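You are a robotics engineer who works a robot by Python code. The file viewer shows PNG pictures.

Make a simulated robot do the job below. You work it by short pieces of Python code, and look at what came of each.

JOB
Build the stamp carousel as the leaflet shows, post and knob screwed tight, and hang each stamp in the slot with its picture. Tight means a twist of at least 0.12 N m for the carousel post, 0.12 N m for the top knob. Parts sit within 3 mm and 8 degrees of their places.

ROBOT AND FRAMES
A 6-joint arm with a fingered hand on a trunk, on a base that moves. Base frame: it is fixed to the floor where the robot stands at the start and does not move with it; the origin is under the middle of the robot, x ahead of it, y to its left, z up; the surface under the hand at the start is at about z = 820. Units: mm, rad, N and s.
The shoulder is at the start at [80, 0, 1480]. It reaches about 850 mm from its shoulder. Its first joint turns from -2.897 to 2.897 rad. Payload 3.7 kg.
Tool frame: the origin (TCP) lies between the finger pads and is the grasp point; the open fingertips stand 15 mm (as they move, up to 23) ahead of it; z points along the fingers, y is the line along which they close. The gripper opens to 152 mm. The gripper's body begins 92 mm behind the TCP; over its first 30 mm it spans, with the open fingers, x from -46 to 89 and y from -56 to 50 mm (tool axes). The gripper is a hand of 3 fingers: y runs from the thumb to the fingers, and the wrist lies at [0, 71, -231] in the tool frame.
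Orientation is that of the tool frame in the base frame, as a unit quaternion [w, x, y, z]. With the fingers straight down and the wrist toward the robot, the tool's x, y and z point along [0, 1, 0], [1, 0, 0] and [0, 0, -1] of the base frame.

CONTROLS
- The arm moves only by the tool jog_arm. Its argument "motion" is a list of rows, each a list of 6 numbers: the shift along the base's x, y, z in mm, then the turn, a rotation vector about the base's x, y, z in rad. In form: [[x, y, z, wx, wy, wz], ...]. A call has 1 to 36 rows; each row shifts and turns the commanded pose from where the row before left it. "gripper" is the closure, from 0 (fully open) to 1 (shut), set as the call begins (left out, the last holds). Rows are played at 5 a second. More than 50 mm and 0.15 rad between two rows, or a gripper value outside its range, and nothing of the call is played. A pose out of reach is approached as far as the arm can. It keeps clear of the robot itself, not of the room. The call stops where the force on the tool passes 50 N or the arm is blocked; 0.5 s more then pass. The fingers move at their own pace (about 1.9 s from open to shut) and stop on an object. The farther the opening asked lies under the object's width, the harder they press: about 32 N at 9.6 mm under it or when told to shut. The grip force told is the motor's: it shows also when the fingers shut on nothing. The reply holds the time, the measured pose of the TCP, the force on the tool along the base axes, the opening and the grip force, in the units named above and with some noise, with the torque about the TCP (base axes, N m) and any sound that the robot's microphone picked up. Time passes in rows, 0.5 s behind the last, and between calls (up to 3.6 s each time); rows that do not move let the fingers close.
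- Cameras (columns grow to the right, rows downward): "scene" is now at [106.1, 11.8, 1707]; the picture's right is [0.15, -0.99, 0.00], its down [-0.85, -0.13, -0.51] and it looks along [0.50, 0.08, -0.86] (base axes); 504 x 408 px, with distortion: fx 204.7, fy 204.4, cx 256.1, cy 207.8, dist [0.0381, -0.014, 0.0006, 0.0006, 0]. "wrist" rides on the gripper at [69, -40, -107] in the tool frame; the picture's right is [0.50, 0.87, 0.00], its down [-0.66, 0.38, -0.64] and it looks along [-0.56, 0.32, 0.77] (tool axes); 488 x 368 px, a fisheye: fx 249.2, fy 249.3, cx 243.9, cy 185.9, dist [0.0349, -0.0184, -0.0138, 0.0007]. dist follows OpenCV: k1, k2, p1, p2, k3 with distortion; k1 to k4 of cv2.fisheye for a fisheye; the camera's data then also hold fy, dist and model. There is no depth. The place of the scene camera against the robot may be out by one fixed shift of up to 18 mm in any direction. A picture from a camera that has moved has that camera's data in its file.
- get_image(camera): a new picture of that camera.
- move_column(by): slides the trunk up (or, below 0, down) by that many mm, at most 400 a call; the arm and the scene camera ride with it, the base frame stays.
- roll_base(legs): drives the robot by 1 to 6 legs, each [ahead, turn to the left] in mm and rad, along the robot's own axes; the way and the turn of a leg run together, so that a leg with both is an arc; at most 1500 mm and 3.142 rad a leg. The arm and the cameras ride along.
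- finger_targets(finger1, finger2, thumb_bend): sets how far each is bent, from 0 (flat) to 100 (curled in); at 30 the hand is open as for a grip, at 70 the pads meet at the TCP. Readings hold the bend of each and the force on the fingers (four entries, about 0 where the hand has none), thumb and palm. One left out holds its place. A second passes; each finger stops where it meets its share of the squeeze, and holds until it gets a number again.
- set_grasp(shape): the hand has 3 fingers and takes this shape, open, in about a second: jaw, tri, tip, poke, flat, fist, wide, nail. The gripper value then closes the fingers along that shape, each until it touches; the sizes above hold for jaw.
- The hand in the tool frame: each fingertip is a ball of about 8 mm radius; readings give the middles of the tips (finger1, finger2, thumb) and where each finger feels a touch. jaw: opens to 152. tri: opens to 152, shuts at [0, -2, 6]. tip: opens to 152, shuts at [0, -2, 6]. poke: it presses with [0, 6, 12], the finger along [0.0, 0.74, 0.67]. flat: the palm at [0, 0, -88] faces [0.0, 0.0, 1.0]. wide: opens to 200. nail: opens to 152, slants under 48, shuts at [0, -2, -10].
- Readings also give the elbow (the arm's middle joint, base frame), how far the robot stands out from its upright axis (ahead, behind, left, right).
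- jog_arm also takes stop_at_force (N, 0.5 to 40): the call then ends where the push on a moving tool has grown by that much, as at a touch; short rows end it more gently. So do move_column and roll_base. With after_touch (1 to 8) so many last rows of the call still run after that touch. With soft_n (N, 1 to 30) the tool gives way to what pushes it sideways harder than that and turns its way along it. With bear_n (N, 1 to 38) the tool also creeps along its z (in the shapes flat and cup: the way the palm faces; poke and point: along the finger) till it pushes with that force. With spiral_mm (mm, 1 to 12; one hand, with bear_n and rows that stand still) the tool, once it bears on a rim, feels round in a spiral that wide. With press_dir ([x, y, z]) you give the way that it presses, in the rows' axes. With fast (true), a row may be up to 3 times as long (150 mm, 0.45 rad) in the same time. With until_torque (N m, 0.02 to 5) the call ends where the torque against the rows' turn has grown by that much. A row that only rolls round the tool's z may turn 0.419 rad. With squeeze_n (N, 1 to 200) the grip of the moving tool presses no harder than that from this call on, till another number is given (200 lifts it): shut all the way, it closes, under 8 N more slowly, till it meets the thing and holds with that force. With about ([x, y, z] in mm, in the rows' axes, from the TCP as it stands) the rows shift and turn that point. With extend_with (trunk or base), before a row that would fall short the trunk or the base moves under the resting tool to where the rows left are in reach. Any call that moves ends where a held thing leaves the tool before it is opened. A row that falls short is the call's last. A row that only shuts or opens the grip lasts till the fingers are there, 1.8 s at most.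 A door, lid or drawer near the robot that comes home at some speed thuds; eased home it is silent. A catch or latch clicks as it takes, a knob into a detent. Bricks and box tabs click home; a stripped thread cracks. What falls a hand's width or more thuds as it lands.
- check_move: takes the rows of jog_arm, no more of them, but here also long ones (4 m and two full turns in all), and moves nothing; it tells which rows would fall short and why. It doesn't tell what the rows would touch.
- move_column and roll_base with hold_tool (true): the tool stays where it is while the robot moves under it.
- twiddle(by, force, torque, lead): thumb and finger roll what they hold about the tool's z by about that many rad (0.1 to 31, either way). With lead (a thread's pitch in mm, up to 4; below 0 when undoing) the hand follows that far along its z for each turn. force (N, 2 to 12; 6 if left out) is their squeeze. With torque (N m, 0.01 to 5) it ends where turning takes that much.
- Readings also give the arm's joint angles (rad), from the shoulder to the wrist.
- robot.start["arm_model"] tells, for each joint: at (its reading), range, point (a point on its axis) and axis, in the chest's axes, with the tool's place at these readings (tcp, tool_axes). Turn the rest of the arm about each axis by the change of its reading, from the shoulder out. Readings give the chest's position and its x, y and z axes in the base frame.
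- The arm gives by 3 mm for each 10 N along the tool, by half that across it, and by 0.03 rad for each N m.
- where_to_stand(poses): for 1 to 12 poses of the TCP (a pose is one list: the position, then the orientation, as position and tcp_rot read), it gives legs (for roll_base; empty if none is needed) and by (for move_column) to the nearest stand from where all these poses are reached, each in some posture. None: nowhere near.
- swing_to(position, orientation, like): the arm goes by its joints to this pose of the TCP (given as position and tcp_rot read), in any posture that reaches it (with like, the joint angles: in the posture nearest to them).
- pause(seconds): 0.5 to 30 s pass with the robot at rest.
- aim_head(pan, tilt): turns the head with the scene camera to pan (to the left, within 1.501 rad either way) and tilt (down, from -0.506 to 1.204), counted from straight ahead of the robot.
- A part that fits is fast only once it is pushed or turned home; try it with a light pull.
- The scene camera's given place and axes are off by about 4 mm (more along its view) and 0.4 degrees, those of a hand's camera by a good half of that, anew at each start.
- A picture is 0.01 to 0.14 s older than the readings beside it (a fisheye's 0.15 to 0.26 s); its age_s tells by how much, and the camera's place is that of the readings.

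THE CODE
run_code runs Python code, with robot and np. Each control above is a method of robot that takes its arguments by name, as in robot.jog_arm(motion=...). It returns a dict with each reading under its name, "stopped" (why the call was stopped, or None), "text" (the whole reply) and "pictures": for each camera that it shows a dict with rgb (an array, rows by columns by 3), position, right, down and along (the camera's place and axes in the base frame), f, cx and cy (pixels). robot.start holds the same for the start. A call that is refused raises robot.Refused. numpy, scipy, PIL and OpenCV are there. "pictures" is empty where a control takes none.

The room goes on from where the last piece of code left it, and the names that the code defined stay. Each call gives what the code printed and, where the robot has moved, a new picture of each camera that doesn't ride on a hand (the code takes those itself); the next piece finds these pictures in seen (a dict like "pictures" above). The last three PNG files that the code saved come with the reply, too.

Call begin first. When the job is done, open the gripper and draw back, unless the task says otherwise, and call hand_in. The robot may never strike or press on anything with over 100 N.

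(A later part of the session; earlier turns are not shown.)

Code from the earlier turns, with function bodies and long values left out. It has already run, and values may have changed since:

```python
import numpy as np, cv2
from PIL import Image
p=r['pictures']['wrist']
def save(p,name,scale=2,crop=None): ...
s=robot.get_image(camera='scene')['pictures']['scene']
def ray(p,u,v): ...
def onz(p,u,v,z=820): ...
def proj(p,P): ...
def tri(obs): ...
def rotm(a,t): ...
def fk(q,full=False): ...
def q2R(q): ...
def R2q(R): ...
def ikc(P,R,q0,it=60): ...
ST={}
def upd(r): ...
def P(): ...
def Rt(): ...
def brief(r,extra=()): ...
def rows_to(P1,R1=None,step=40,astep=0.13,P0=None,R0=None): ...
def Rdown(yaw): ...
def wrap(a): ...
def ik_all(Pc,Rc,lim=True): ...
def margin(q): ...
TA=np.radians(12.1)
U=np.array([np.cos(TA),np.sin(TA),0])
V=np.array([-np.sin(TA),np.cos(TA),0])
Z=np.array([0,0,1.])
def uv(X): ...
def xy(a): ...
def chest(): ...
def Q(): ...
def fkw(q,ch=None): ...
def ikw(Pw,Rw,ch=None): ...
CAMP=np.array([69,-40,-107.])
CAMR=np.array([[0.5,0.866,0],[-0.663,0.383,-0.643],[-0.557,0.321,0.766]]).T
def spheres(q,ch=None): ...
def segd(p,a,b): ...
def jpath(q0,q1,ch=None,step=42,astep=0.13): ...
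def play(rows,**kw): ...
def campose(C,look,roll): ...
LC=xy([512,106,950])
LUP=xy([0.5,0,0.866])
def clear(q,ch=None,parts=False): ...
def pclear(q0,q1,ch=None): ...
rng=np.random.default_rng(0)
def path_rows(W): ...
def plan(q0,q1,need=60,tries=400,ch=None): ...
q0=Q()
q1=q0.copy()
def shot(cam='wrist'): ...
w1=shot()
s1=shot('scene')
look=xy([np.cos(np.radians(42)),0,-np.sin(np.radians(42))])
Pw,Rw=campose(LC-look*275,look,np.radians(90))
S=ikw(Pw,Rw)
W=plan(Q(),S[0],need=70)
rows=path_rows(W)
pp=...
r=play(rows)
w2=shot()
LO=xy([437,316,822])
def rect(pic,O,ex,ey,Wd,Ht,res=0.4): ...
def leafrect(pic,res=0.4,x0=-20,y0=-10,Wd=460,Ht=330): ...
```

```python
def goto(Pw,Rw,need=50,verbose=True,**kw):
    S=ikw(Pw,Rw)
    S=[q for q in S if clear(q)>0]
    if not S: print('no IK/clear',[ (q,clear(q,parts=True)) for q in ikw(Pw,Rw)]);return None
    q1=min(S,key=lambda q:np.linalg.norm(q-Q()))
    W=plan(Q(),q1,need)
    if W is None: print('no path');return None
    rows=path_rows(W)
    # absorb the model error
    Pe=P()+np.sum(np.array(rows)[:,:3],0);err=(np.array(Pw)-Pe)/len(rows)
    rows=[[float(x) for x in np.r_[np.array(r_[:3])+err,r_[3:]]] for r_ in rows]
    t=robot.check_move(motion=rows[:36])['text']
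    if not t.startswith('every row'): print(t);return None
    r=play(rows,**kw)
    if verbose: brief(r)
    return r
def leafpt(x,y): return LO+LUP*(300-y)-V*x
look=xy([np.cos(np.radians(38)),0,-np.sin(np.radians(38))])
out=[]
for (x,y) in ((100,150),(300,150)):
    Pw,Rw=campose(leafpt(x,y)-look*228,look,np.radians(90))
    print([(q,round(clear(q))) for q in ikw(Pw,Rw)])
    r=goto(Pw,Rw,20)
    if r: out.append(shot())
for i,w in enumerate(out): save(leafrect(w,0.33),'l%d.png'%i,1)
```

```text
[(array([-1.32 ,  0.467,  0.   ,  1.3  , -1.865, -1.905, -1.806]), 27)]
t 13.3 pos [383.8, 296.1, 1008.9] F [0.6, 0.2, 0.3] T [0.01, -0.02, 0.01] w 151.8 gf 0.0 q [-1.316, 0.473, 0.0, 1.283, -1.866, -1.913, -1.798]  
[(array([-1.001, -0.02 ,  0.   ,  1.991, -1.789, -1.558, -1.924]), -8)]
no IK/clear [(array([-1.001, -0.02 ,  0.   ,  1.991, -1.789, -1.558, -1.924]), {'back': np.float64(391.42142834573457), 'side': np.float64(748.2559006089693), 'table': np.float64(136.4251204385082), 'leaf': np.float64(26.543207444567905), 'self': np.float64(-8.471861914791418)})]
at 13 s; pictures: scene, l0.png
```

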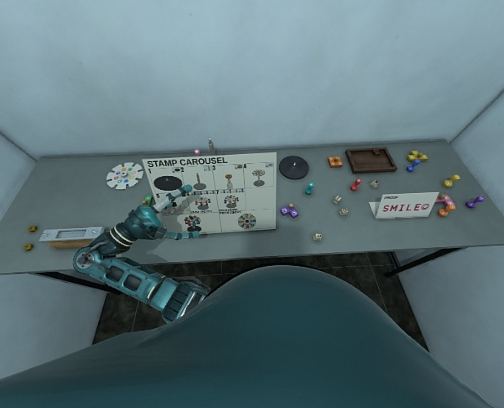

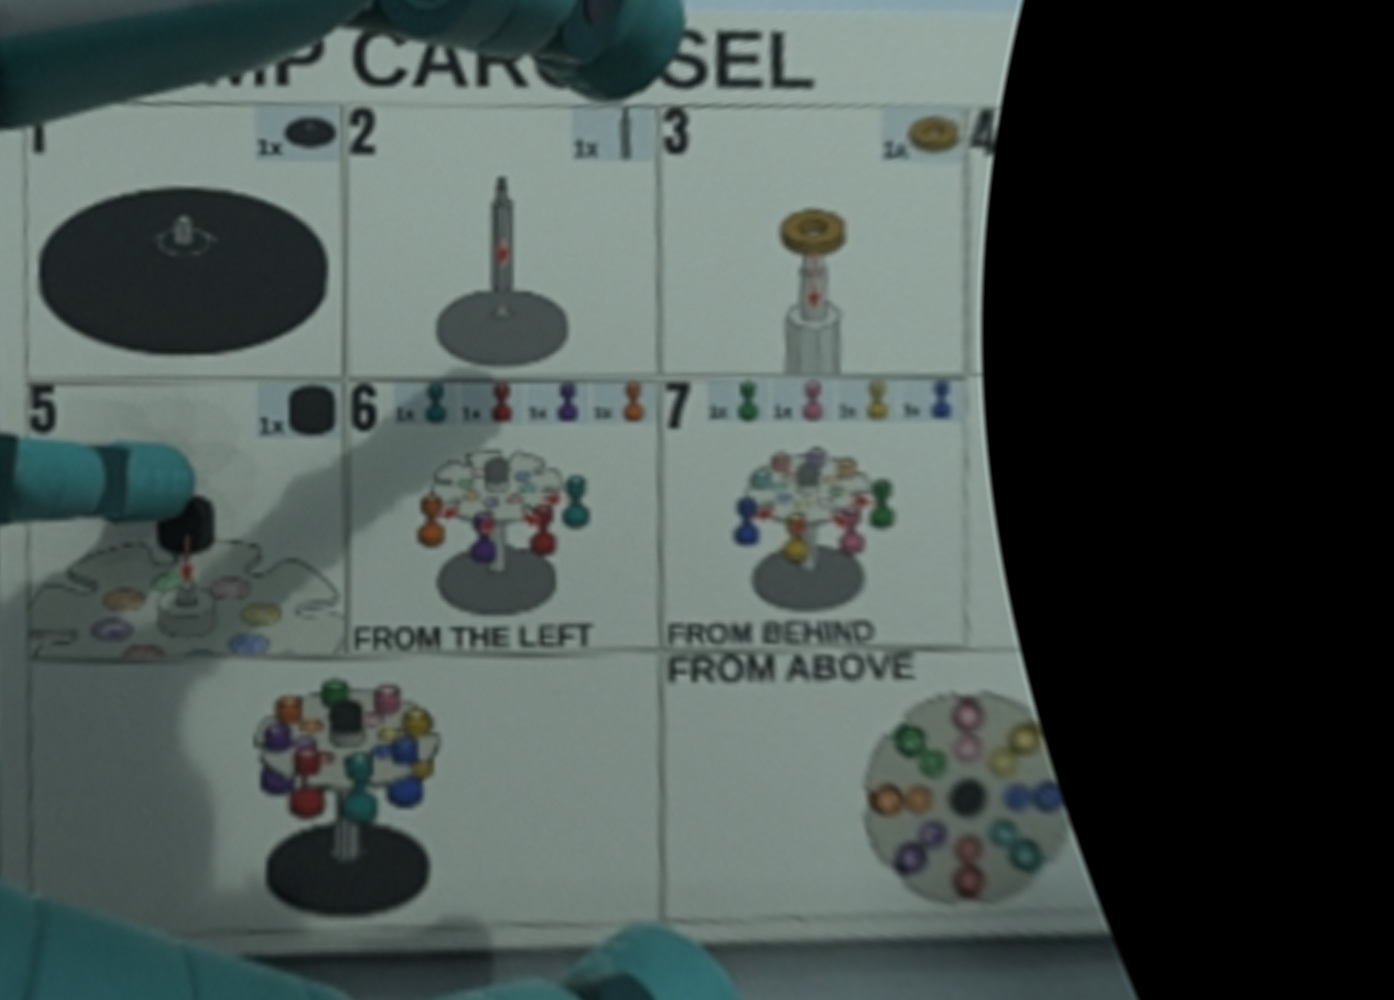

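```python
print(tri([(p,100,6),(w1,82.5,20)]))
def bright(a,g=0.6): return (255*(a/255.)**g).astype(np.uint8)
save(bright(w1['rgb'],0.5),'a.png',5,(0,0,180,160))
save(bright(p['rgb'],0.5),'b.png',5,(0,0,180,160))
def top(pic,u0,u1,v0,v1,z=820,res=0.5):
    return rect(pic,xy([u1,v1,z]),-V,-U,v1-v0,u1-u0,res)
def grid(img,u0,u1,v0,v1,res,step=50):
    img=np.ascontiguousarray(img).copy()
    for u in range(int(np.ceil(u0/step))*step,int(u1)+1,step):
        y=int(round((u1-u)/res));cv2.line(img,(0,y),(12,y),(255,255,0),1);cv2.putText(img,str(u),(14,y+4),0,0.4,(255,255,0),1)
        for v in range(int(np.ceil(v0/step))*step,int(v1)+1,step):
            x=int(round((v1-v)/res));cv2.drawMarker(img,(x,y),(255,255,0),cv2.MARKER_CROSS,5,1)
    for v in range(int(np.ceil(v0/step))*step,int(v1)+1,step):
        x=int(round((v1-v)/res));cv2.putText(img,str(v),(x-12,12),0,0.4,(255,255,0),1)
    return img
def topsave(pic,name,u0,u1,v0,v1,z=820,res=0.5,step=50,g=0.75):
    Image.fromarray(grid(bright(top(pic,u0,u1,v0,v1,z,res),g),u0,u1,v0,v1,res,step)).save(name)
topsave(s1,'c.png',280,950,-1080,1020,res=1.3,step=100)
```

```text
(array([-79.379, 191.362, 248.324]), [array([ 0.2, -0.2]), array([-0.3,  0.1])])
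at 13 s; pictures: a.png, b.png, c.png
```

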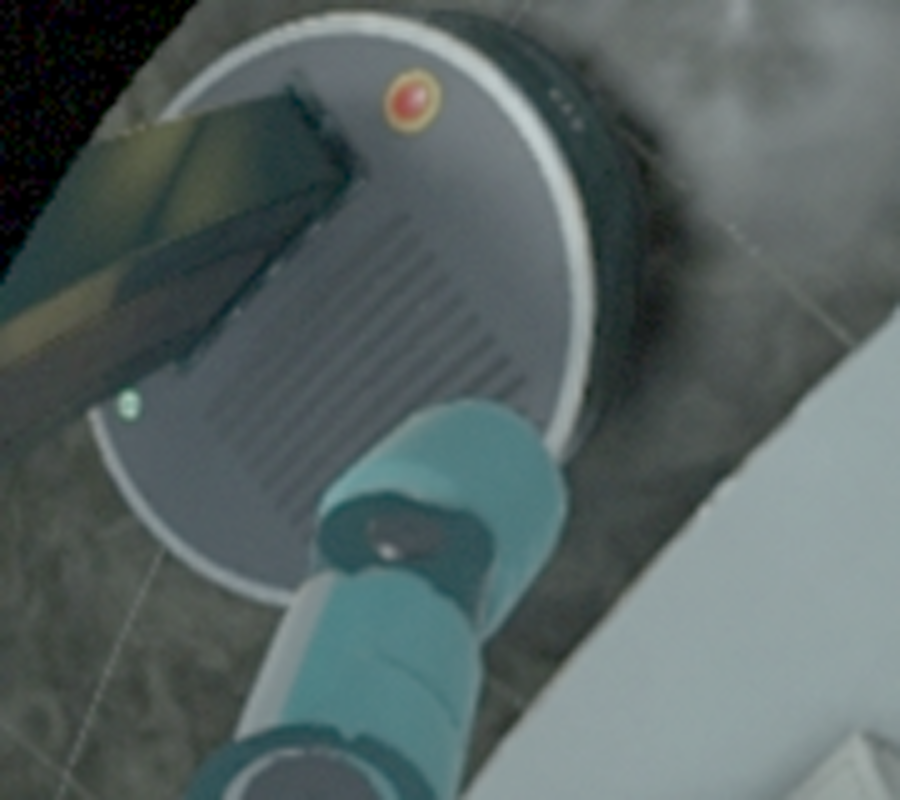

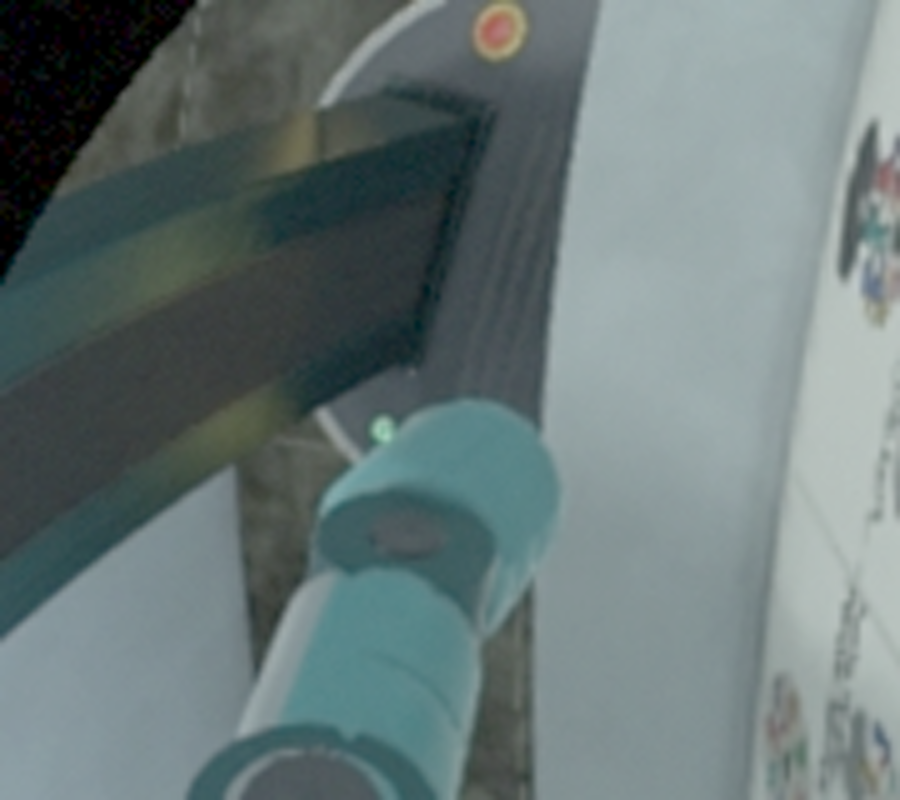

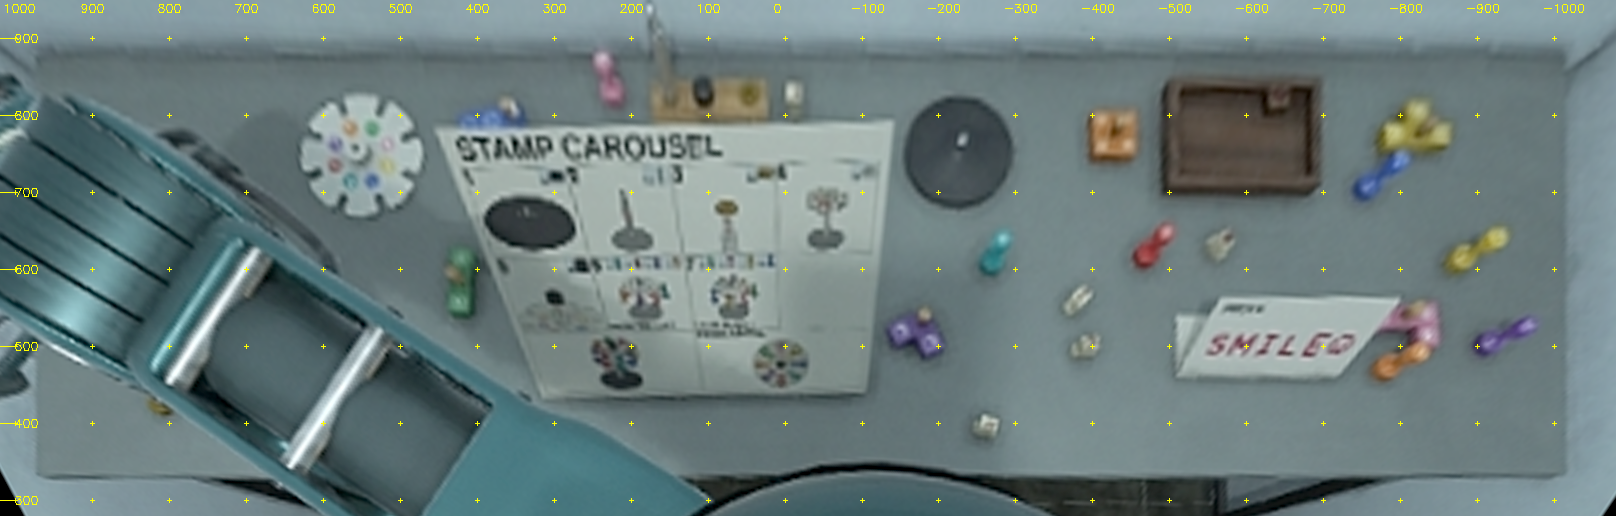

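```python
print(ST['stands out'])
for n,(a,b) in dict(frontL=(362/5,168/5),frontR=(180/5,370/5),backL=(293/5,85/5)).items(): print(n,onz(w1,a,b,240))
best=[]
for C in ([250,560,1200],[300,500,1150],[200,600,1250],[350,450,1250]):
  for roll in range(0,360,20):
    Pw,Rw=campose(C,np.array([0,0,1250])-C,np.radians(roll))
    for q in ikw(Pw,Rw):
        if clear(q)>20 and margin(q)>0.1: best.append((np.linalg.norm(q-Q()),C,roll,q))
# otherwise: any pose whose camera sees the chest
for k in range(3000):
    q=Q()+rng.normal(size=7)*0.6;q[2]=0
    if margin(q)<0.12 or q[3]<0.4: continue
    Pw,Rw,_=fkw(q);C=Pw+Rw@CAMP;d=np.array([0,0,1200])-C;D=np.linalg.norm(d)
    dc=(Rw@CAMR).T@d/D
    if D>400 and dc[2]>0.85 and dc[1]<0 and clear(q)>40: best.append((np.linalg.norm(q-Q()),C,dc,q))
best.sort(key=lambda b:b[0])
for b in best[:6]: print(b)
```

```text
[432.0, 268.0, 490.0, 304.0]
frontL [-66.101 121.885 240.   ]
frontR [ -61.898 -132.466  240.   ]
backL [-174.612  113.456  240.   ]
at 13 s; pictures: none, as the robot has not moved
```

```python
def mkch(u,v,hd,z): return (xy([u,v,z]),rotm(Z,TA+hd))
def armclear(q,ch):
    S=spheres(q,ch)[:13];X=uv(S[:,:3]);r_=S[:,3];p2=X[:,[0,2]]
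    dl=np.minimum(segd(p2,np.array([435,820.]),np.array([590,1082.])),segd(p2,np.array([590,1082.]),np.array([600,820.])))
    dv=np.maximum(np.maximum(-106-X[:,1],X[:,1]-320),0)
    return min((np.hypot(dl,dv)-r_).min(),(np.hypot(np.maximum(X[:,2]-880,0),np.maximum(330-X[:,0],0))-r_).min(),(885-X[:,0]-r_).min(),(1000-np.abs(X[:,1]+22)-r_).min())
def bestfor(tgt,u,v,hd,zs=range(1150,1481,30),yaws=range(90,271,15)):
    b=(-1e9,)
    for z in zs:
        ch=mkch(u,v,hd,z)
        for yaw in yaws:
            for q in ikw(xy(tgt),Rdown(TA+np.radians(yaw)),ch):
                if abs(q[0])>1.9: continue
                sc=min(armclear(q,ch),margin(q)*250)
                if sc>b[0]: b=(round(sc),z,yaw,round(armclear(q,ch)),q)
    return b
for u in (200,270):
  for v in (-350,-250,-150,0,100,300,450):
    print(u,v,'washer',bestfor([820,45,835],u,v,0),'\n      pink',bestfor([825,222,870],u,v,0))
```

```text
200 -350 washer (-31, 1150, 225, -31, array([-0.614,  1.395,  0.   ,  0.081,  0.155, -0.792,  2.9  ])) 
      pink (-1000000000.0,)
200 -250 washer (4, 1270, 255, 14, array([-0.41 ,  1.204,  0.   ,  0.051,  0.695, -0.904,  1.899])) 
      pink (-1000000000.0,)
200 -150 washer (12, 1390, 225, 28, array([-0.288,  0.969,  0.   ,  0.084, -2.47 ,  0.515, -1.   ])) 
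      pink (6, 1240, 225, 6, array([-0.577,  1.259,  0.   ,  0.183,  0.194, -0.764,  2.84 ]))
200 0 washer (15, 1420, 225, 15, array([ 0.01 ,  0.766,  0.   ,  0.41 ,  0.71 , -0.782,  1.931])) 
      pink (26, 1360, 150, 26, array([-0.489,  0.984,  0.   ,  0.333, -0.693, -1.022, -1.846]))
200 100 washer (15, 1420, 135, 15, array([ 0.01 ,  0.766,  0.   ,  0.411, -0.703, -0.77 , -1.951])) 
      pink (27, 1450, 210, 27, array([-0.178,  0.75 ,  0.   ,  0.467, -2.737,  0.587, -0.612]))
200 300 washer (12, 1330, 195, 12, array([ 0.525,  1.073,  0.   ,  0.106, -2.436,  0.778, -1.2  ])) 
      pink (23, 1450, 150, 23, array([0.088, 0.696, 0.   , 0.579, 2.692, 0.674, 0.703]))
200 450 washer (-1000000000.0,) 
      pink (17, 1390, 135, 17, array([0.345, 0.835, 0.   , 0.536, 2.734, 0.764, 0.649]))
270 -350 washer (13, 1330, 210, 26, array([-0.722,  1.082,  0.   ,  0.085, -0.27 , -0.494, -2.75 ])) 
      pink (-1000000000.0,)
270 -250 washer (12, 1420, 225, 12, array([-0.528,  0.723,  0.   ,  0.501,  0.311, -0.565,  2.678])) 
      pink (-24, 1180, 210, -24, array([-0.812,  1.358,  0.   ,  0.186, -0.239, -0.882, -2.764]))
270 -150 washer (31, 1450, 150, 32, array([-0.513,  0.815,  0.   ,  0.16 ,  2.254,  0.794,  1.624])) 
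      pink (27, 1390, 210, 27, array([-0.683,  0.986,  0.   ,  0.202, -0.212, -0.506, -2.833]))
270 0 washer (23, 1480, 240, 23, array([ 0.037,  0.581,  0.   ,  0.526,  0.801, -0.913,  1.612])) 
      pink (31, 1480, 180, 31, array([-0.502,  0.623,  0.   ,  0.597, -0.532, -0.656, -2.307]))
270 100 washer (24, 1480, 225, 24, array([ 0.244,  0.565,  0.   ,  0.558,  0.789, -0.889,  1.67 ])) 
      pink (23, 1480, 135, 23, array([-0.385,  0.604,  0.   ,  0.635, -0.744, -1.062, -1.654]))
270 300 washer (28, 1450, 135, 28, array([0.454, 0.709, 0.   , 0.398, 2.673, 0.482, 0.68 ])) 
      pink (23, 1480, 225, 23, array([ 0.292,  0.519,  0.   ,  0.794,  0.707, -1.059,  1.787]))
270 450 washer (6, 1300, 165, 18, array([ 0.766,  1.147,  0.   ,  0.058,  0.543, -0.645,  2.292])) 
      pink (31, 1480, 180, 31, array([ 0.513,  0.644,  0.   ,  0.555,  0.554, -0.644,  2.275]))
at 13 s; pictures: none, as the robot has not moved
```

```python
sc=shot('scene');save(bright(sc['rgb'],0.7),'a.png',5,(50,160,250,340))
img=cv2.resize(bright(sc['rgb'],0.7),None,fx=5,fy=5,interpolation=cv2.INTER_CUBIC)
for S_ in spheres(Q()):
    c_=proj(sc,S_[:3]);dd=(S_[:3]-sc['position'])@sc['along']
    cv2.circle(img,(int(c_[0]*5+2),int(c_[1]*5+2)),int(S_[3]/dd*205*5),(255,255,0),1)
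Image.fromarray(img[800:1800,200:1300]).save('a.png')
def armclear(q,ch):
    S=spheres(q,ch)[:13];X=uv(S[:,:3]);r_=S[:,3];p2=X[:,[0,2]]
    dl=np.minimum(segd(p2,np.array([435,820.]),np.array([590,1082.])),segd(p2,np.array([590,1082.]),np.array([600,820.])))
    dv=np.maximum(np.maximum(-106-X[:,1],X[:,1]-320),0)
    return min((np.hypot(dl,dv)-r_).min(),(np.hypot(np.maximum(X[:,2]-880,0),np.maximum(330-X[:,0],0))-r_).min(),(885-X[:,0]-r_).min(),(1000-np.abs(X[:,1]+22)-r_).min())
for u in (290,330):
  for v in (-330,-280,-230):
    for hd in (0,0.4):
      print(u,v,hd,'washer',bestfor([820,45,835],u,v,hd,range(1200,1481,20),range(120,241,15)),'\n      post',bestfor([820,150,960],u,v,hd,range(1200,1481,20),range(120,241,15)))
```

```text
290 -330 0 washer (10, 1380, 225, 10, array([-0.682,  0.83 ,  0.   ,  0.443,  0.121, -0.581,  2.962])) 
      post (35, 1280, 195, 35, array([-0.88 ,  1.264,  0.   ,  0.365, -0.438, -1.072, -2.422]))
290 -330 0.4 washer (30, 1400, 195, 30, array([-0.298,  0.898,  0.   ,  0.205, -0.573, -0.525, -2.289])) 
      post (36, 1320, 180, 36, array([-0.461,  1.197,  0.   ,  0.365, -0.569, -1.131, -2.147]))
290 -280 0 washer (28, 1360, 150, 31, array([-0.748,  1.001,  0.   ,  0.145, -0.781, -1.06 , -1.503])) 
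      post (36, 1360, 180, 36, array([-0.848,  1.03 ,  0.   ,  0.584, -0.551, -1.168, -2.19 ]))
290 -280 0.4 washer (27, 1440, 225, 27, array([-0.141,  0.712,  0.   ,  0.439,  0.337, -0.49 ,  2.653])) 
      post (36, 1400, 180, 36, array([-0.402,  0.919,  0.   ,  0.669, -0.538, -1.123, -2.218]))
290 -230 0 washer (29, 1460, 195, 29, array([-0.592,  0.708,  0.   ,  0.353, -0.51 , -0.441, -2.416])) 
      post (36, 1420, 180, 36, array([-0.786,  0.823,  0.   ,  0.793, -0.525, -1.139, -2.249]))
290 -230 0.4 washer (23, 1460, 240, 23, array([-0.01 ,  0.688,  0.   ,  0.397,  0.72 , -0.619,  2.006])) 
      post (36, 1440, 180, 36, array([-0.336,  0.744,  0.   ,  0.875, -0.501, -1.117, -2.3  ]))
330 -330 0 washer (27, 1400, 180, 27, array([-0.835,  0.843,  0.   ,  0.33 , -0.724, -0.803, -1.889])) 
      post (36, 1320, 180, 36, array([-0.956,  1.139,  0.   ,  0.496, -0.588, -1.243, -2.105]))
330 -330 0.4 washer (33, 1440, 195, 33, array([-0.352,  0.753,  0.   ,  0.349, -0.617, -0.551, -2.21 ])) 
      post (36, 1380, 180, 36, array([-0.515,  0.989,  0.   ,  0.596, -0.584, -1.18 , -2.112]))
330 -280 0 washer (34, 1460, 195, 34, array([-0.732,  0.694,  0.   ,  0.385,  2.518,  0.521,  0.929])) 
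      post (36, 1400, 180, 36, array([-0.903,  0.875,  0.   ,  0.761, -0.568, -1.217, -2.153]))
330 -280 0.4 washer (29, 1480, 210, 32, array([-0.23 ,  0.623,  0.   ,  0.441, -0.187, -0.374, -2.886])) 
      post (36, 1440, 180, 36, array([-0.457,  0.784,  0.   ,  0.796, -0.563, -1.144, -2.162]))
330 -230 0 washer (28, 1480, 180, 28, array([-0.681,  0.598,  0.   ,  0.492,  2.407,  0.648,  1.18 ])) 
      post (36, 1460, 180, 36, array([-0.842,  0.704,  0.   ,  0.879, -0.556, -1.138, -2.178]))
330 -230 0.4 washer (27, 1480, 165, 27, array([-0.246,  0.588,  0.   ,  0.512,  2.353,  0.795,  1.39 ])) 
      post (36, 1460, 180, 36, array([-0.39 ,  0.622,  0.   ,  1.033, -0.518, -1.175, -2.267]))
at 13 s; pictures: a.png
```

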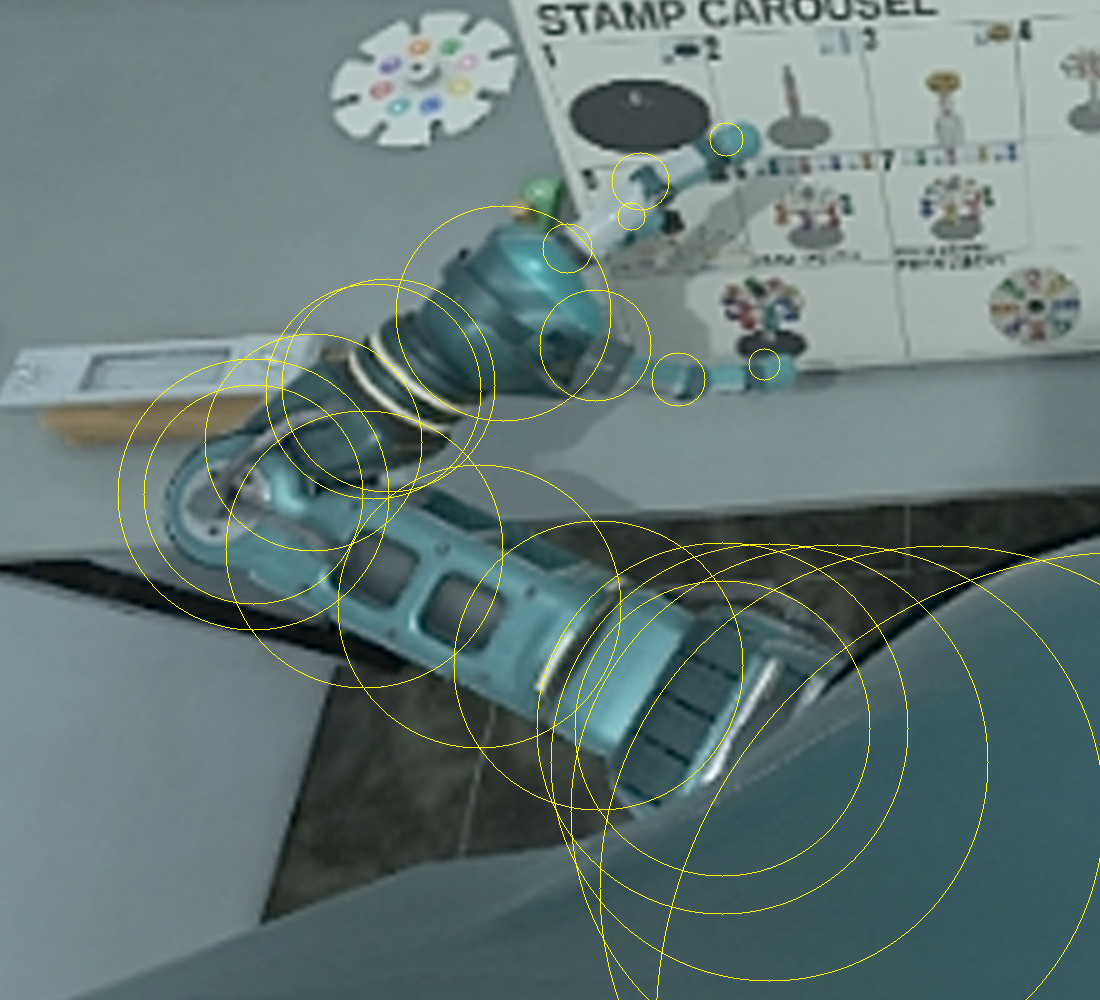

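```python
HANDP=[([73,42,6],10),([-73,42,6],10),([0,-84,6],10),([60,38,-45],16),([-60,38,-45],16),([0,-70,-45],16),([0,0,-115],50),([69,-40,-107],26),([0,20,-170],40)]
def spheres(q,ch=None):
    Pw,Rw,pts=fkw(q,ch);S=[]
    for a,b,r_,n in ((pts[1],pts[2],62,5),(pts[2],pts[4],46,5),(pts[4],pts[5],42,3)):
        for t in np.linspace(0,1,n): S.append(np.r_[a+(b-a)*t,r_])
    for o,r_ in HANDP: S.append(np.r_[Pw+Rw@np.array(o,float),r_])
    return np.array(S)
topsave(p,'a.png',600,960,-350,450,res=0.6,g=0.6)
topsave(w1,'b.png',300,960,200,1050,res=0.7,g=0.6)
```

```text
at 13 s; pictures: a.png, b.png
```

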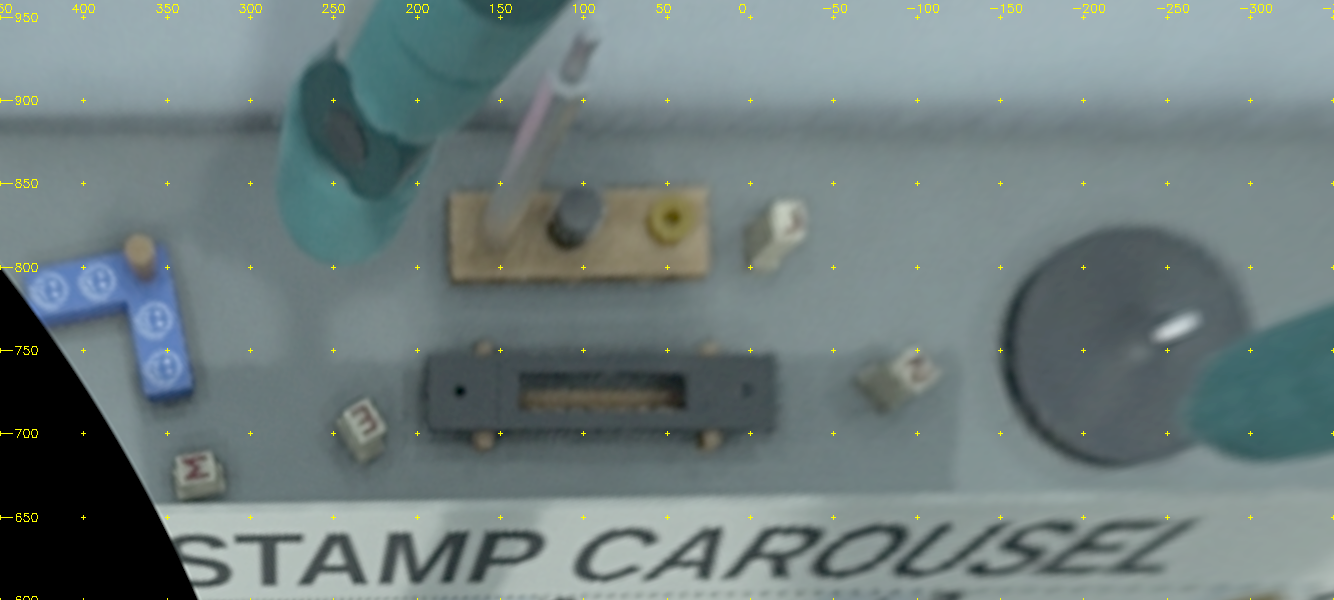

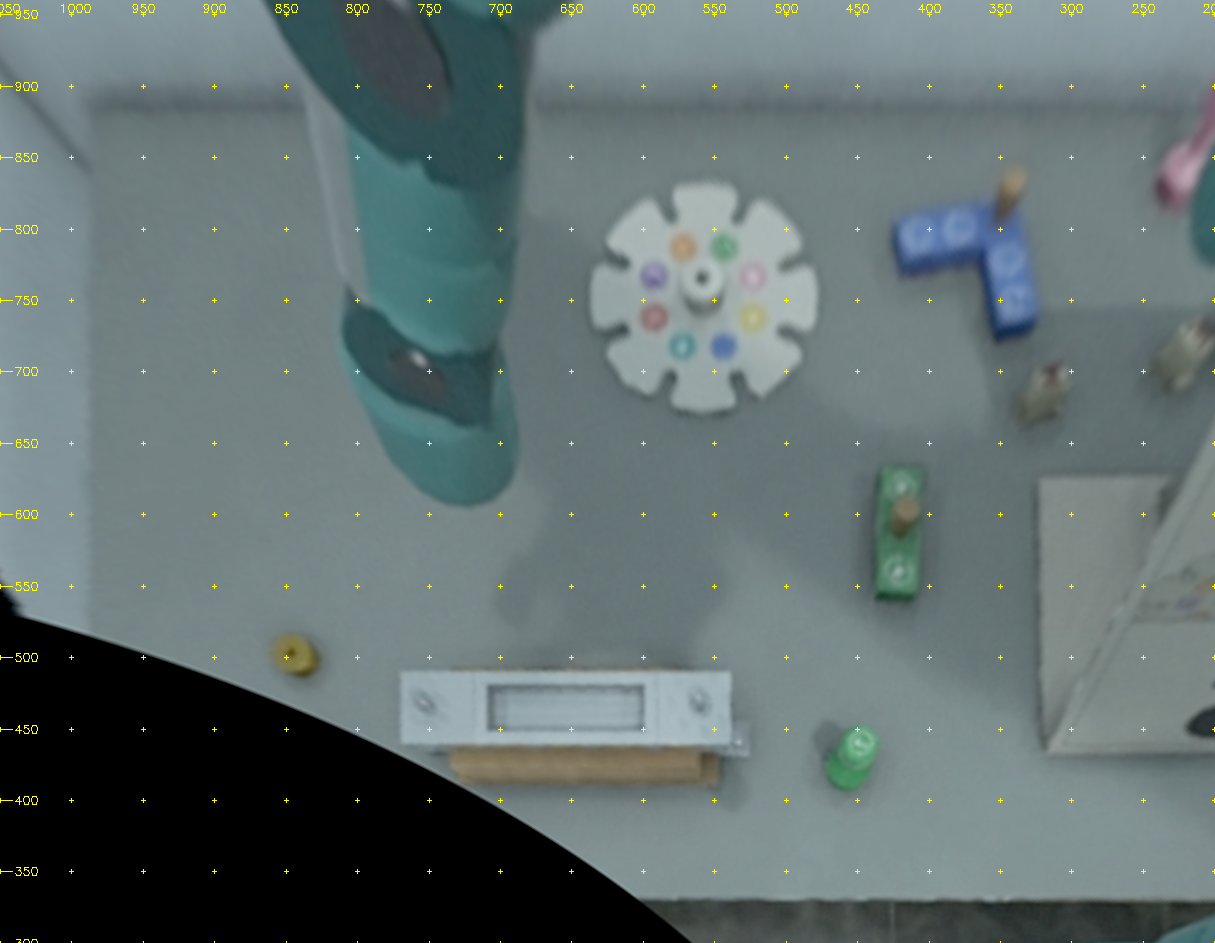

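```python
def vline(obs):
    A=[];b=[]
    for pic,u,v in obs:
        d=ray(pic,u,v)[:2];d/=np.linalg.norm(d);n=np.array([-d[1],d[0]]);A.append(n);b.append(n@pic['position'][:2])
    return np.r_[np.linalg.lstsq(np.array(A),np.array(b),rcond=None)[0],0]
print(uv(vline([(s,10/3,6/3+130),(s,180/3,148/3+130),(w1,930/2,212/2),(w1,974/2,243/2)])))
X,e=tri([(s1,647/3,100/3+130),(p,768/2,340/2)]);print(uv(X),e)
def base_pose():
    c,Rc=chest();return uv(c)[0],uv(c)[1],np.arctan2(Rc[1,0],Rc[0,0])-TA
def sim_legs(legs,q=None,z=None):
    u,v,h=base_pose();z=z or chest()[0][2];q=Q() if q is None else q;worst={};col=1e9
    for a,t in legs:
        n=int(max(abs(a)/30,abs(t)/0.05))+1
        for i in range(n):
            u+=a/n*np.cos(h+t/n/2);v+=a/n*np.sin(h+t/n/2);h+=t/n
            c=clear(q,mkch(u,v,h,z),True)
            for k in c: worst[k]=min(worst.get(k,1e9),round(c[k]))
            col=min(col,min(331-(u+x*np.cos(h)-y*np.sin(h)) for x,y in((-60,130),(-60,-135),(-180,130),(-180,-135))))
    return np.round([u,v,h],2),worst,round(col)
print(base_pose())
for z in (1480,):
  for r_ in (450,500,550,600):
    for dz in (-330,-400,-480):
      for tilt in (0,0.5):
        R_=rotm(np.array([0,-1.,0]),tilt)@Rdown(np.radians(140))
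        print(r_,dz,tilt,[(q,round(margin(q),2)) for q in ik_all(np.array([r_,0,dz]),R_) if abs(q[0])<2])
```

```text
[ 914.663 1049.015    0.   ]
[831.711 148.774 933.504] [array([-0. , -0.1]), array([-0.2, -0.2])]
(np.float64(1.1943017404007097), np.float64(-0.1537639518087255), np.float64(-0.21118483949131386))
450 -330 0 []
450 -330 0.5 [(array([-0.212, -0.011,  0.   ,  2.506, -0.611, -1.501, -2.399]), np.float64(0.06))]
450 -400 0 [(array([-0.143,  0.214,  0.   ,  2.125, -0.514, -1.797, -2.559]), np.float64(0.21))]
450 -400 0.5 [(array([-0.212, -0.157,  0.   ,  2.328, -0.65 , -1.238, -2.203]), np.float64(0.24))]
450 -480 0 [(array([-0.143,  0.102,  0.   ,  1.935, -0.5  , -1.533, -2.412]), np.float64(0.47))]
450 -480 0.5 [(array([-0.212, -0.233,  0.   ,  2.075, -0.756, -0.986, -1.967]), np.float64(0.49))]
500 -330 0 [(array([-0.124,  0.467,  0.   ,  2.037, -0.528, -1.934, -2.656]), np.float64(0.07))]
500 -330 0.5 [(array([-0.172,  0.115,  0.   ,  2.346, -0.58 , -1.458, -2.399]), np.float64(0.22))]
500 -400 0 [(array([-0.124,  0.336,  0.   ,  1.932, -0.497, -1.728, -2.537]), np.float64(0.28))]
500 -400 0.5 [(array([-0.172, -0.015,  0.   ,  2.183, -0.619, -1.216, -2.229]), np.float64(0.38))]
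500 -480 0 [(array([-0.124,  0.24 ,  0.   ,  1.746, -0.493, -1.48 , -2.403]), np.float64(0.53))]
500 -480 0.5 [(array([-0.172, -0.088,  0.   ,  1.942, -0.721, -0.968, -2.01 ]), np.float64(0.62))]
550 -330 0 [(array([-0.109,  0.574,  0.   ,  1.82 , -0.502, -1.833, -2.608]), np.float64(0.17))]
550 -330 0.5 [(array([-0.145,  0.235,  0.   ,  2.169, -0.561, -1.401, -2.383]), np.float64(0.4))]
550 -400 0 [(array([-0.109,  0.462,  0.   ,  1.716, -0.484, -1.642, -2.504]), np.float64(0.36))]
550 -400 0.5 [(array([-0.145,  0.12 ,  0.   ,  2.017, -0.604, -1.178, -2.231]), np.float64(0.55))]
550 -480 0 [(array([-0.109,  0.383,  0.   ,  1.527, -0.49 , -1.406, -2.379]), np.float64(0.6))]
550 -480 0.5 [(array([-0.145,  0.055,  0.   ,  1.783, -0.707, -0.939, -2.021]), np.float64(0.78)), (array([-0.145,  0.055,  0.   ,  1.783,  2.434,  0.939,  1.12 ]), np.float64(0.02))]
600 -330 0 [(array([-0.098,  0.692,  0.   ,  1.574, -0.483, -1.717, -2.554]), np.float64(0.29))]
600 -330 0.5 [(array([-0.125,  0.353,  0.   ,  1.976, -0.553, -1.33 , -2.355]), np.float64(0.59))]
600 -400 0 [(array([-0.098,  0.598,  0.   ,  1.466, -0.477, -1.537, -2.46 ]), np.float64(0.47))]
600 -400 0.5 [(array([-0.125,  0.254,  0.   ,  1.83 , -0.601, -1.124, -2.213]), np.float64(0.74))]
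600 -480 0 [(array([-0.098,  0.539,  0.   ,  1.261, -0.496, -1.304, -2.336]), np.float64(0.67))]
600 -480 0.5 [(array([-0.125,  0.199,  0.   ,  1.595, -0.713, -0.894, -2.005]), np.float64(0.97)), (array([-0.125,  0.199,  0.   ,  1.595,  2.429,  0.894,  1.137]), np.float64(0.07))]
at 13 s; pictures: none, as the robot has not moved
```

```python
OBS=[]  # extra vertical cylinders (u,v,r,ztop)
def clear(q,ch=None,parts=False):
    c,Rc=ch or chest();S=spheres(q,(c,Rc));X=uv(S[:,:3]);r_=S[:,3];d={}
    d['back']=(905-X[:,0]-r_).min();d['side']=min((1035-X[:,1]-r_).min(),(X[:,1]+1060-r_).min())
    d['table']=(np.hypot(np.maximum(X[:,2]-820,0),np.maximum(330-X[:,0],0))-r_).min()
    p2=X[:,[0,2]]
    dl=np.minimum(segd(p2,np.array([433,820.]),np.array([590,1082.])),segd(p2,np.array([590,1082.]),np.array([600,820.])))
    dv=np.maximum(np.maximum(-106-X[:,1],X[:,1]-320),0)
    d['leaf']=(np.hypot(dl,dv)-r_).min()
    Y=(S[7:,:3]-c)@Rc
    d['self']=(np.hypot(np.maximum(np.hypot(Y[:,0],Y[:,1])-150,0),np.maximum(Y[:,2]-330,0))-r_[7:]).min()
    for i,(a,b,rr,zt) in enumerate(OBS):
        d['o%d'%i]=(np.hypot(np.maximum(np.hypot(X[:,0]-a,X[:,1]-b)-rr,0),np.maximum(X[:,2]-zt,0))-r_).min()
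    return {k:round(float(x),1) for k,x in d.items()} if parts else min(d.values())
def RD(yaw): return Rdown(TA+np.radians(yaw))
r=upd(robot.jog_arm(motion=rows_to(P()-U*50+Z*20)));brief(r)
r=upd(robot.move_column(by=150));brief(r,['chest position'])
Pw=xy([330,-330,1090]);Rw=RD(95)
S=ikw(Pw,Rw);print(S,[clear(q,parts=True) for q in S])
W=plan(Q(),S[0],need=60);print(W)
print(sim_legs([(0,-0.5),(390,0),(0,0.9)],S[0]))
```

```text
t 14.2 pos [335.5, 283.9, 1029.9] F [-0.5, 0.4, -0.3] T [0.04, -0.03, 0.04] w 151.8 gf 0.1 q [-1.419, 0.408, 0.0, 1.471, -1.943, -1.963, -1.955]  
t 16.5 pos [336.1, 283.5, 1179.2] F [-0.1, 0.1, -0.2] T [0.0, 0.05, 0.0] w 151.8 gf 0.1 q [-1.417, 0.41, 0.0, 1.466, -1.943, -1.965, -1.953]   ('chest position', [-0.3, 0.9, 1479.4])
[array([ 0.57 ,  0.298,  0.   ,  2.042, -0.436, -1.753, -2.65 ])] [{'back': 495.9, 'side': 636.5, 'table': 253.9, 'leaf': 230.8, 'self': 114.3}]
[array([-1.417,  0.41 ,  0.   ,  1.466, -1.943, -1.965, -1.953]), array([-0.476,  0.25 ,  0.   ,  1.788, -1.421, -1.857, -2.332]), array([ 0.57 ,  0.298,  0.   ,  2.042, -0.436, -1.753, -2.65 ])]
(array([ 295.36, -253.62,    0.19]), {'back': 122, 'side': 271, 'table': 254, 'leaf': 158, 'self': 114}, -4)
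at 17 s; pictures: scene
```

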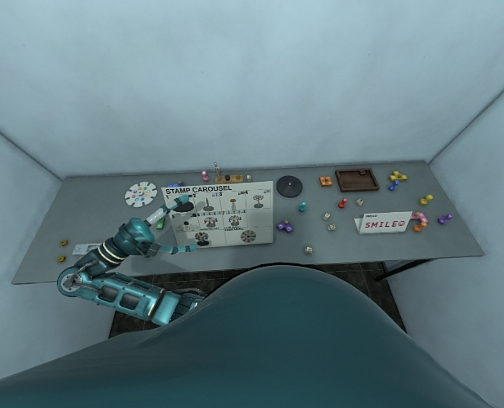

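```python
r=goto(Pw,Rw,60)
def legs_to(u,v,h,uvia=150,back=False):
    u0,v0,h0=base_pose();legs=[]
    if u0>uvia+10:
        d=(uvia-u0)/np.cos(h0);legs.append((d,0));u0+=d*np.cos(h0);v0+=d*np.sin(h0)
    d2=max(0,(u-uvia)/np.cos(h));u1=u-d2*np.cos(h);v1=v-d2*np.sin(h)
    D=np.hypot(u1-u0,v1-v0);a=np.arctan2(v1-v0,u1-u0)
    if back: a=wrap(a+np.pi);D=-D
    legs+=[(0,wrap(a-h0)),(D,0),(0,wrap(h-a))]
    if d2>0: legs.append((d2,0))
    return [[float(a),float(b)] for a,b in legs]
L=legs_to(295,-260,0.15);print(L,sim_legs(L))
r=upd(robot.roll_base(legs=L[:-1]));print(r['text']);print(base_pose())
```

```text
t 20.3 pos [391.8, -254.8, 1090.1] F [-0.8, 0.1, 0.2] T [0.0, 0.01, -0.01] w 151.8 gf 0.1 q [0.574, 0.3, 0.0, 2.047, -0.433, -1.759, -2.653]  
[[0.0, -0.8732872375626197], [320.19094871945725, 0.0], [0.0, 1.2344720770539332], [146.6466841876813, 0.0]] (array([ 295.  , -260.  ,    0.15]), {'back': 128, 'side': 234, 'table': 255, 'leaf': 171, 'self': 114}, 75)
time_s: 27.9
position: [659.2, -347.9, 1090.9]
tcp_rot: [0.0, -0.318, 0.948, 0.0]
force: [-0.7, 0.1, 0.4]
torque: [-0.01, -0.01, -0.04]
grip_width: 151.8
grip_force: 0.0
shape: jaw
bend: [30.0, 30.0, 30.0]
finger forces: [0.1, 0.0, 0.0, 0.0, 0.0, 0.0]
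fingertips: [[73.2, 42.4, 5.9], [-73.2, 41.4, 6.4], [0.2, -83.9, 6.4]]
joint angles: [0.572, 0.3, 0.0, 2.046, -0.436, -1.758, -2.653]
elbow: [412.8, -243.9, 1163.8]
trunk travel left (down, up): [-839.0, 1.0]
robot x, y, heading: [203.7, -245.0, 0.352]
stands out: [462.0, 268.0, 304.0, 347.0]
chest position: [203.8, -244.1, 1478.9]
chest axes: [[0.9389, 0.3442, 0.0], [-0.3442, 0.9389, 0.0002], [0.0001, -0.0002, 1.0]]
head pan, tilt: [0.152, 1.038]
(np.float64(148.10433244658105), np.float64(-281.39715121257467), np.float64(0.1402004925491869))
at 28 s; pictures: scene
```

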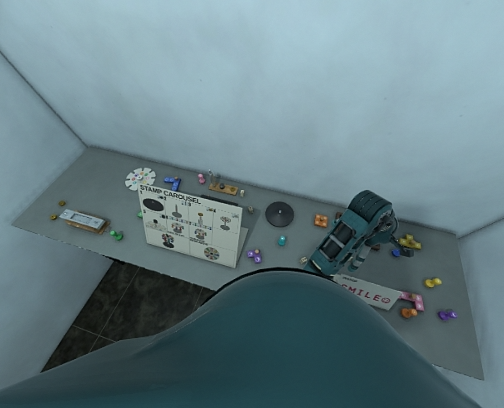

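```python
r=upd(robot.roll_base(legs=[[147,0]]));brief(r,['robot x, y, heading','chest position']);print(base_pose())
w=shot();save(w,'w.png')
topsave(w,'a.png',350,950,-700,100,res=0.6,g=0.7)
```

```text
t 29.4 pos [796.6, -299.5, 1092.7] F [-0.2, 1.4, 0.1] T [0.03, -0.03, 0.03] w 151.8 gf 0.1 q [0.572, 0.3, 0.0, 2.046, -0.436, -1.758, -2.653]   ('robot x, y, heading', [345.5, -192.7, 0.35]) ('chest position', [338.8, -194.1, 1478.3])
(np.float64(290.585997554184), np.float64(-260.8064953666603), np.float64(0.13944003887816706))
at 29 s; pictures: scene, w.png, a.png
```

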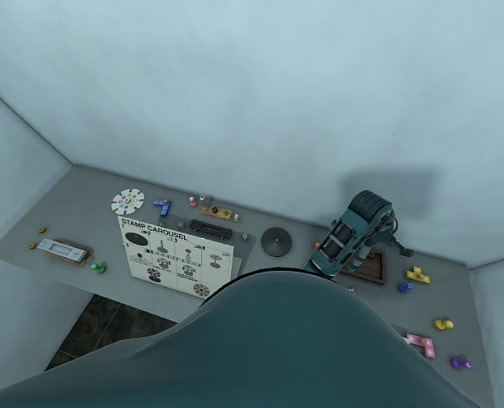

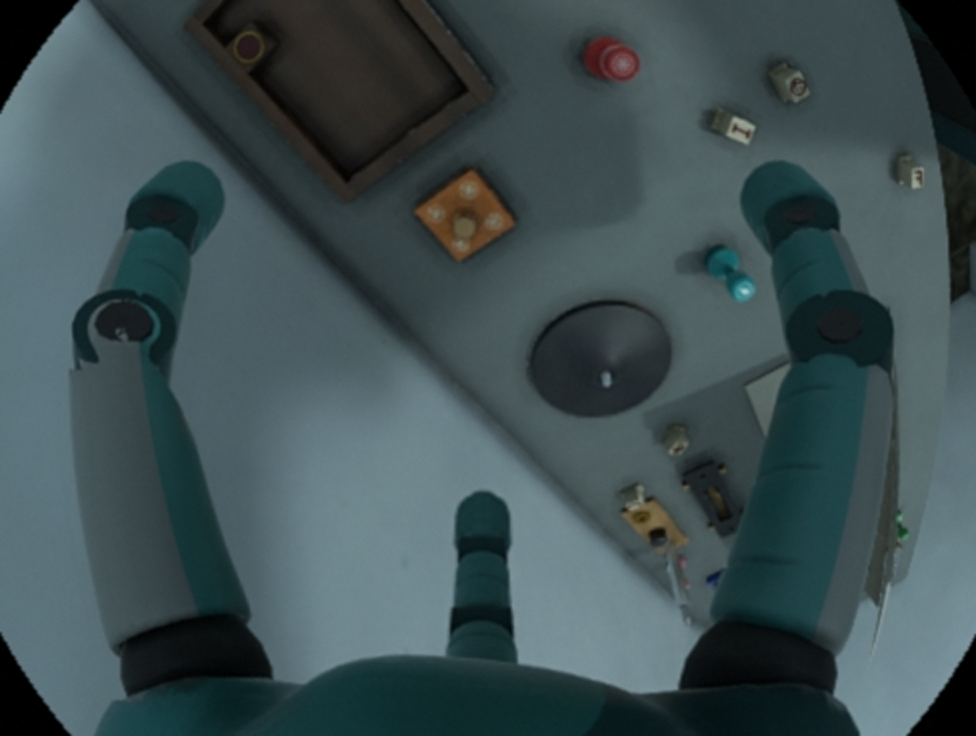

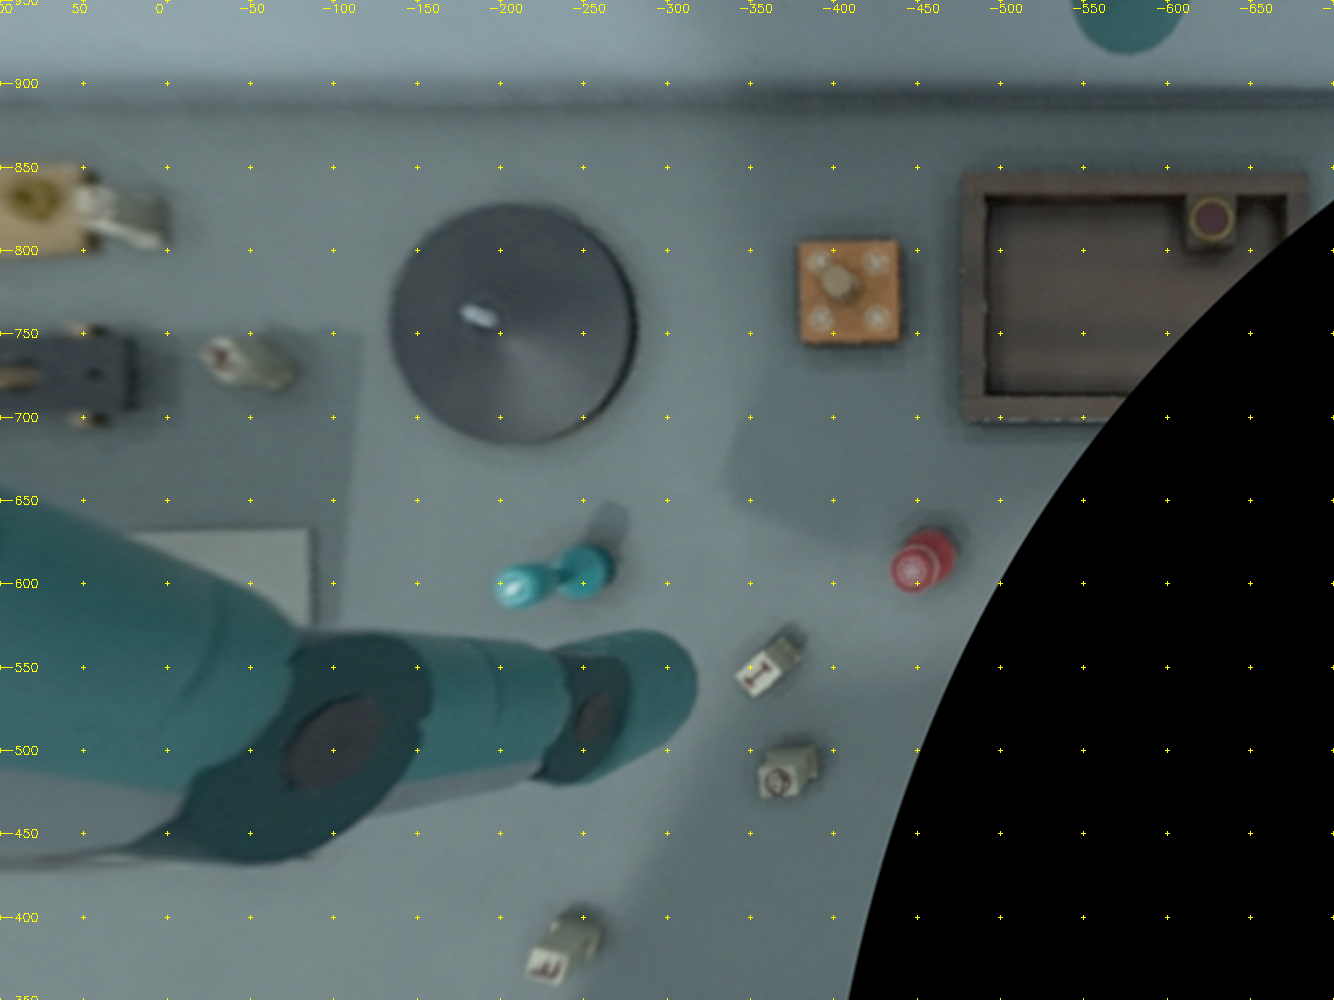

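```python
def settle(t=0.6):
    return upd(robot.pause(seconds=t))
def snap(n=1):
    ps=[shot() for i in range(n)]
    o=dict(ps[0]);o['rgb']=np.mean([x['rgb'].astype(float) for x in ps],0).round().astype(np.uint8)
    for k in('position','right','down','along'): o[k]=np.mean([x[k] for x in ps],0)
    o['P']=P();o['R']=Rt();o['all']=[(x['position'],x['along']) for x in ps]
    return o
for i in range(4):
    r=settle(0.5);print(r['position'],r['tcp_rot'],r['chest position'],r['robot x, y, heading'],r['force'],r['torque'])
w=snap(4)
for a in w['all']: print(a[0],np.round(a[1],4).tolist())
np.set_printoptions(precision=4)
print(w['R'].T@(w['position']-w['P']),w['R'].T@np.array([w['right'],w['down'],w['along']]).T)
print(robot.get_image(camera='wrist')['taken'])
```

```text
[796.8, -298.9, 1091.6] [0.001, -0.318, 0.948, 0.0] [339.7, -194.3, 1477.9] [345.6, -192.7, 0.35] [0.2, 0.5, -0.2] [0.02, 0.02, 0.02]
[798.4, -298.0, 1089.5] [0.001, -0.319, 0.948, -0.001] [343.9, -193.7, 1478.5] [345.6, -192.7, 0.35] [0.6, -1.0, -0.5] [-0.02, -0.02, -0.04]
[798.4, -297.9, 1089.5] [0.001, -0.319, 0.948, -0.001] [344.0, -193.6, 1478.5] [345.6, -192.7, 0.35] [-0.4, 0.2, -0.3] [0.0, 0.03, 0.02]
[798.2, -298.0, 1089.6] [0.001, -0.319, 0.948, -0.001] [343.7, -193.7, 1478.5] [345.6, -192.7, 0.35] [-0.6, -0.4, -0.6] [-0.02, 0.04, 0.05]
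[ 765.9 -372.1 1197. ] [0.2509, 0.5932, -0.7649]
[ 765.9 -372.1 1197. ] [0.2509, 0.5932, -0.7649]
[ 765.9 -372.1 1197. ] [0.2509, 0.5932, -0.7649]
[ 765.9 -372.1 1197. ] [0.2509, 0.5932, -0.7649]
[  70.3909  -39.7713 -107.3882] [[ 0.4988 -0.6635 -0.5575]
 [ 0.8667  0.3803  0.3228]
 [-0.0021 -0.6442  0.7648]]
at 31 s; pictures: scene
```

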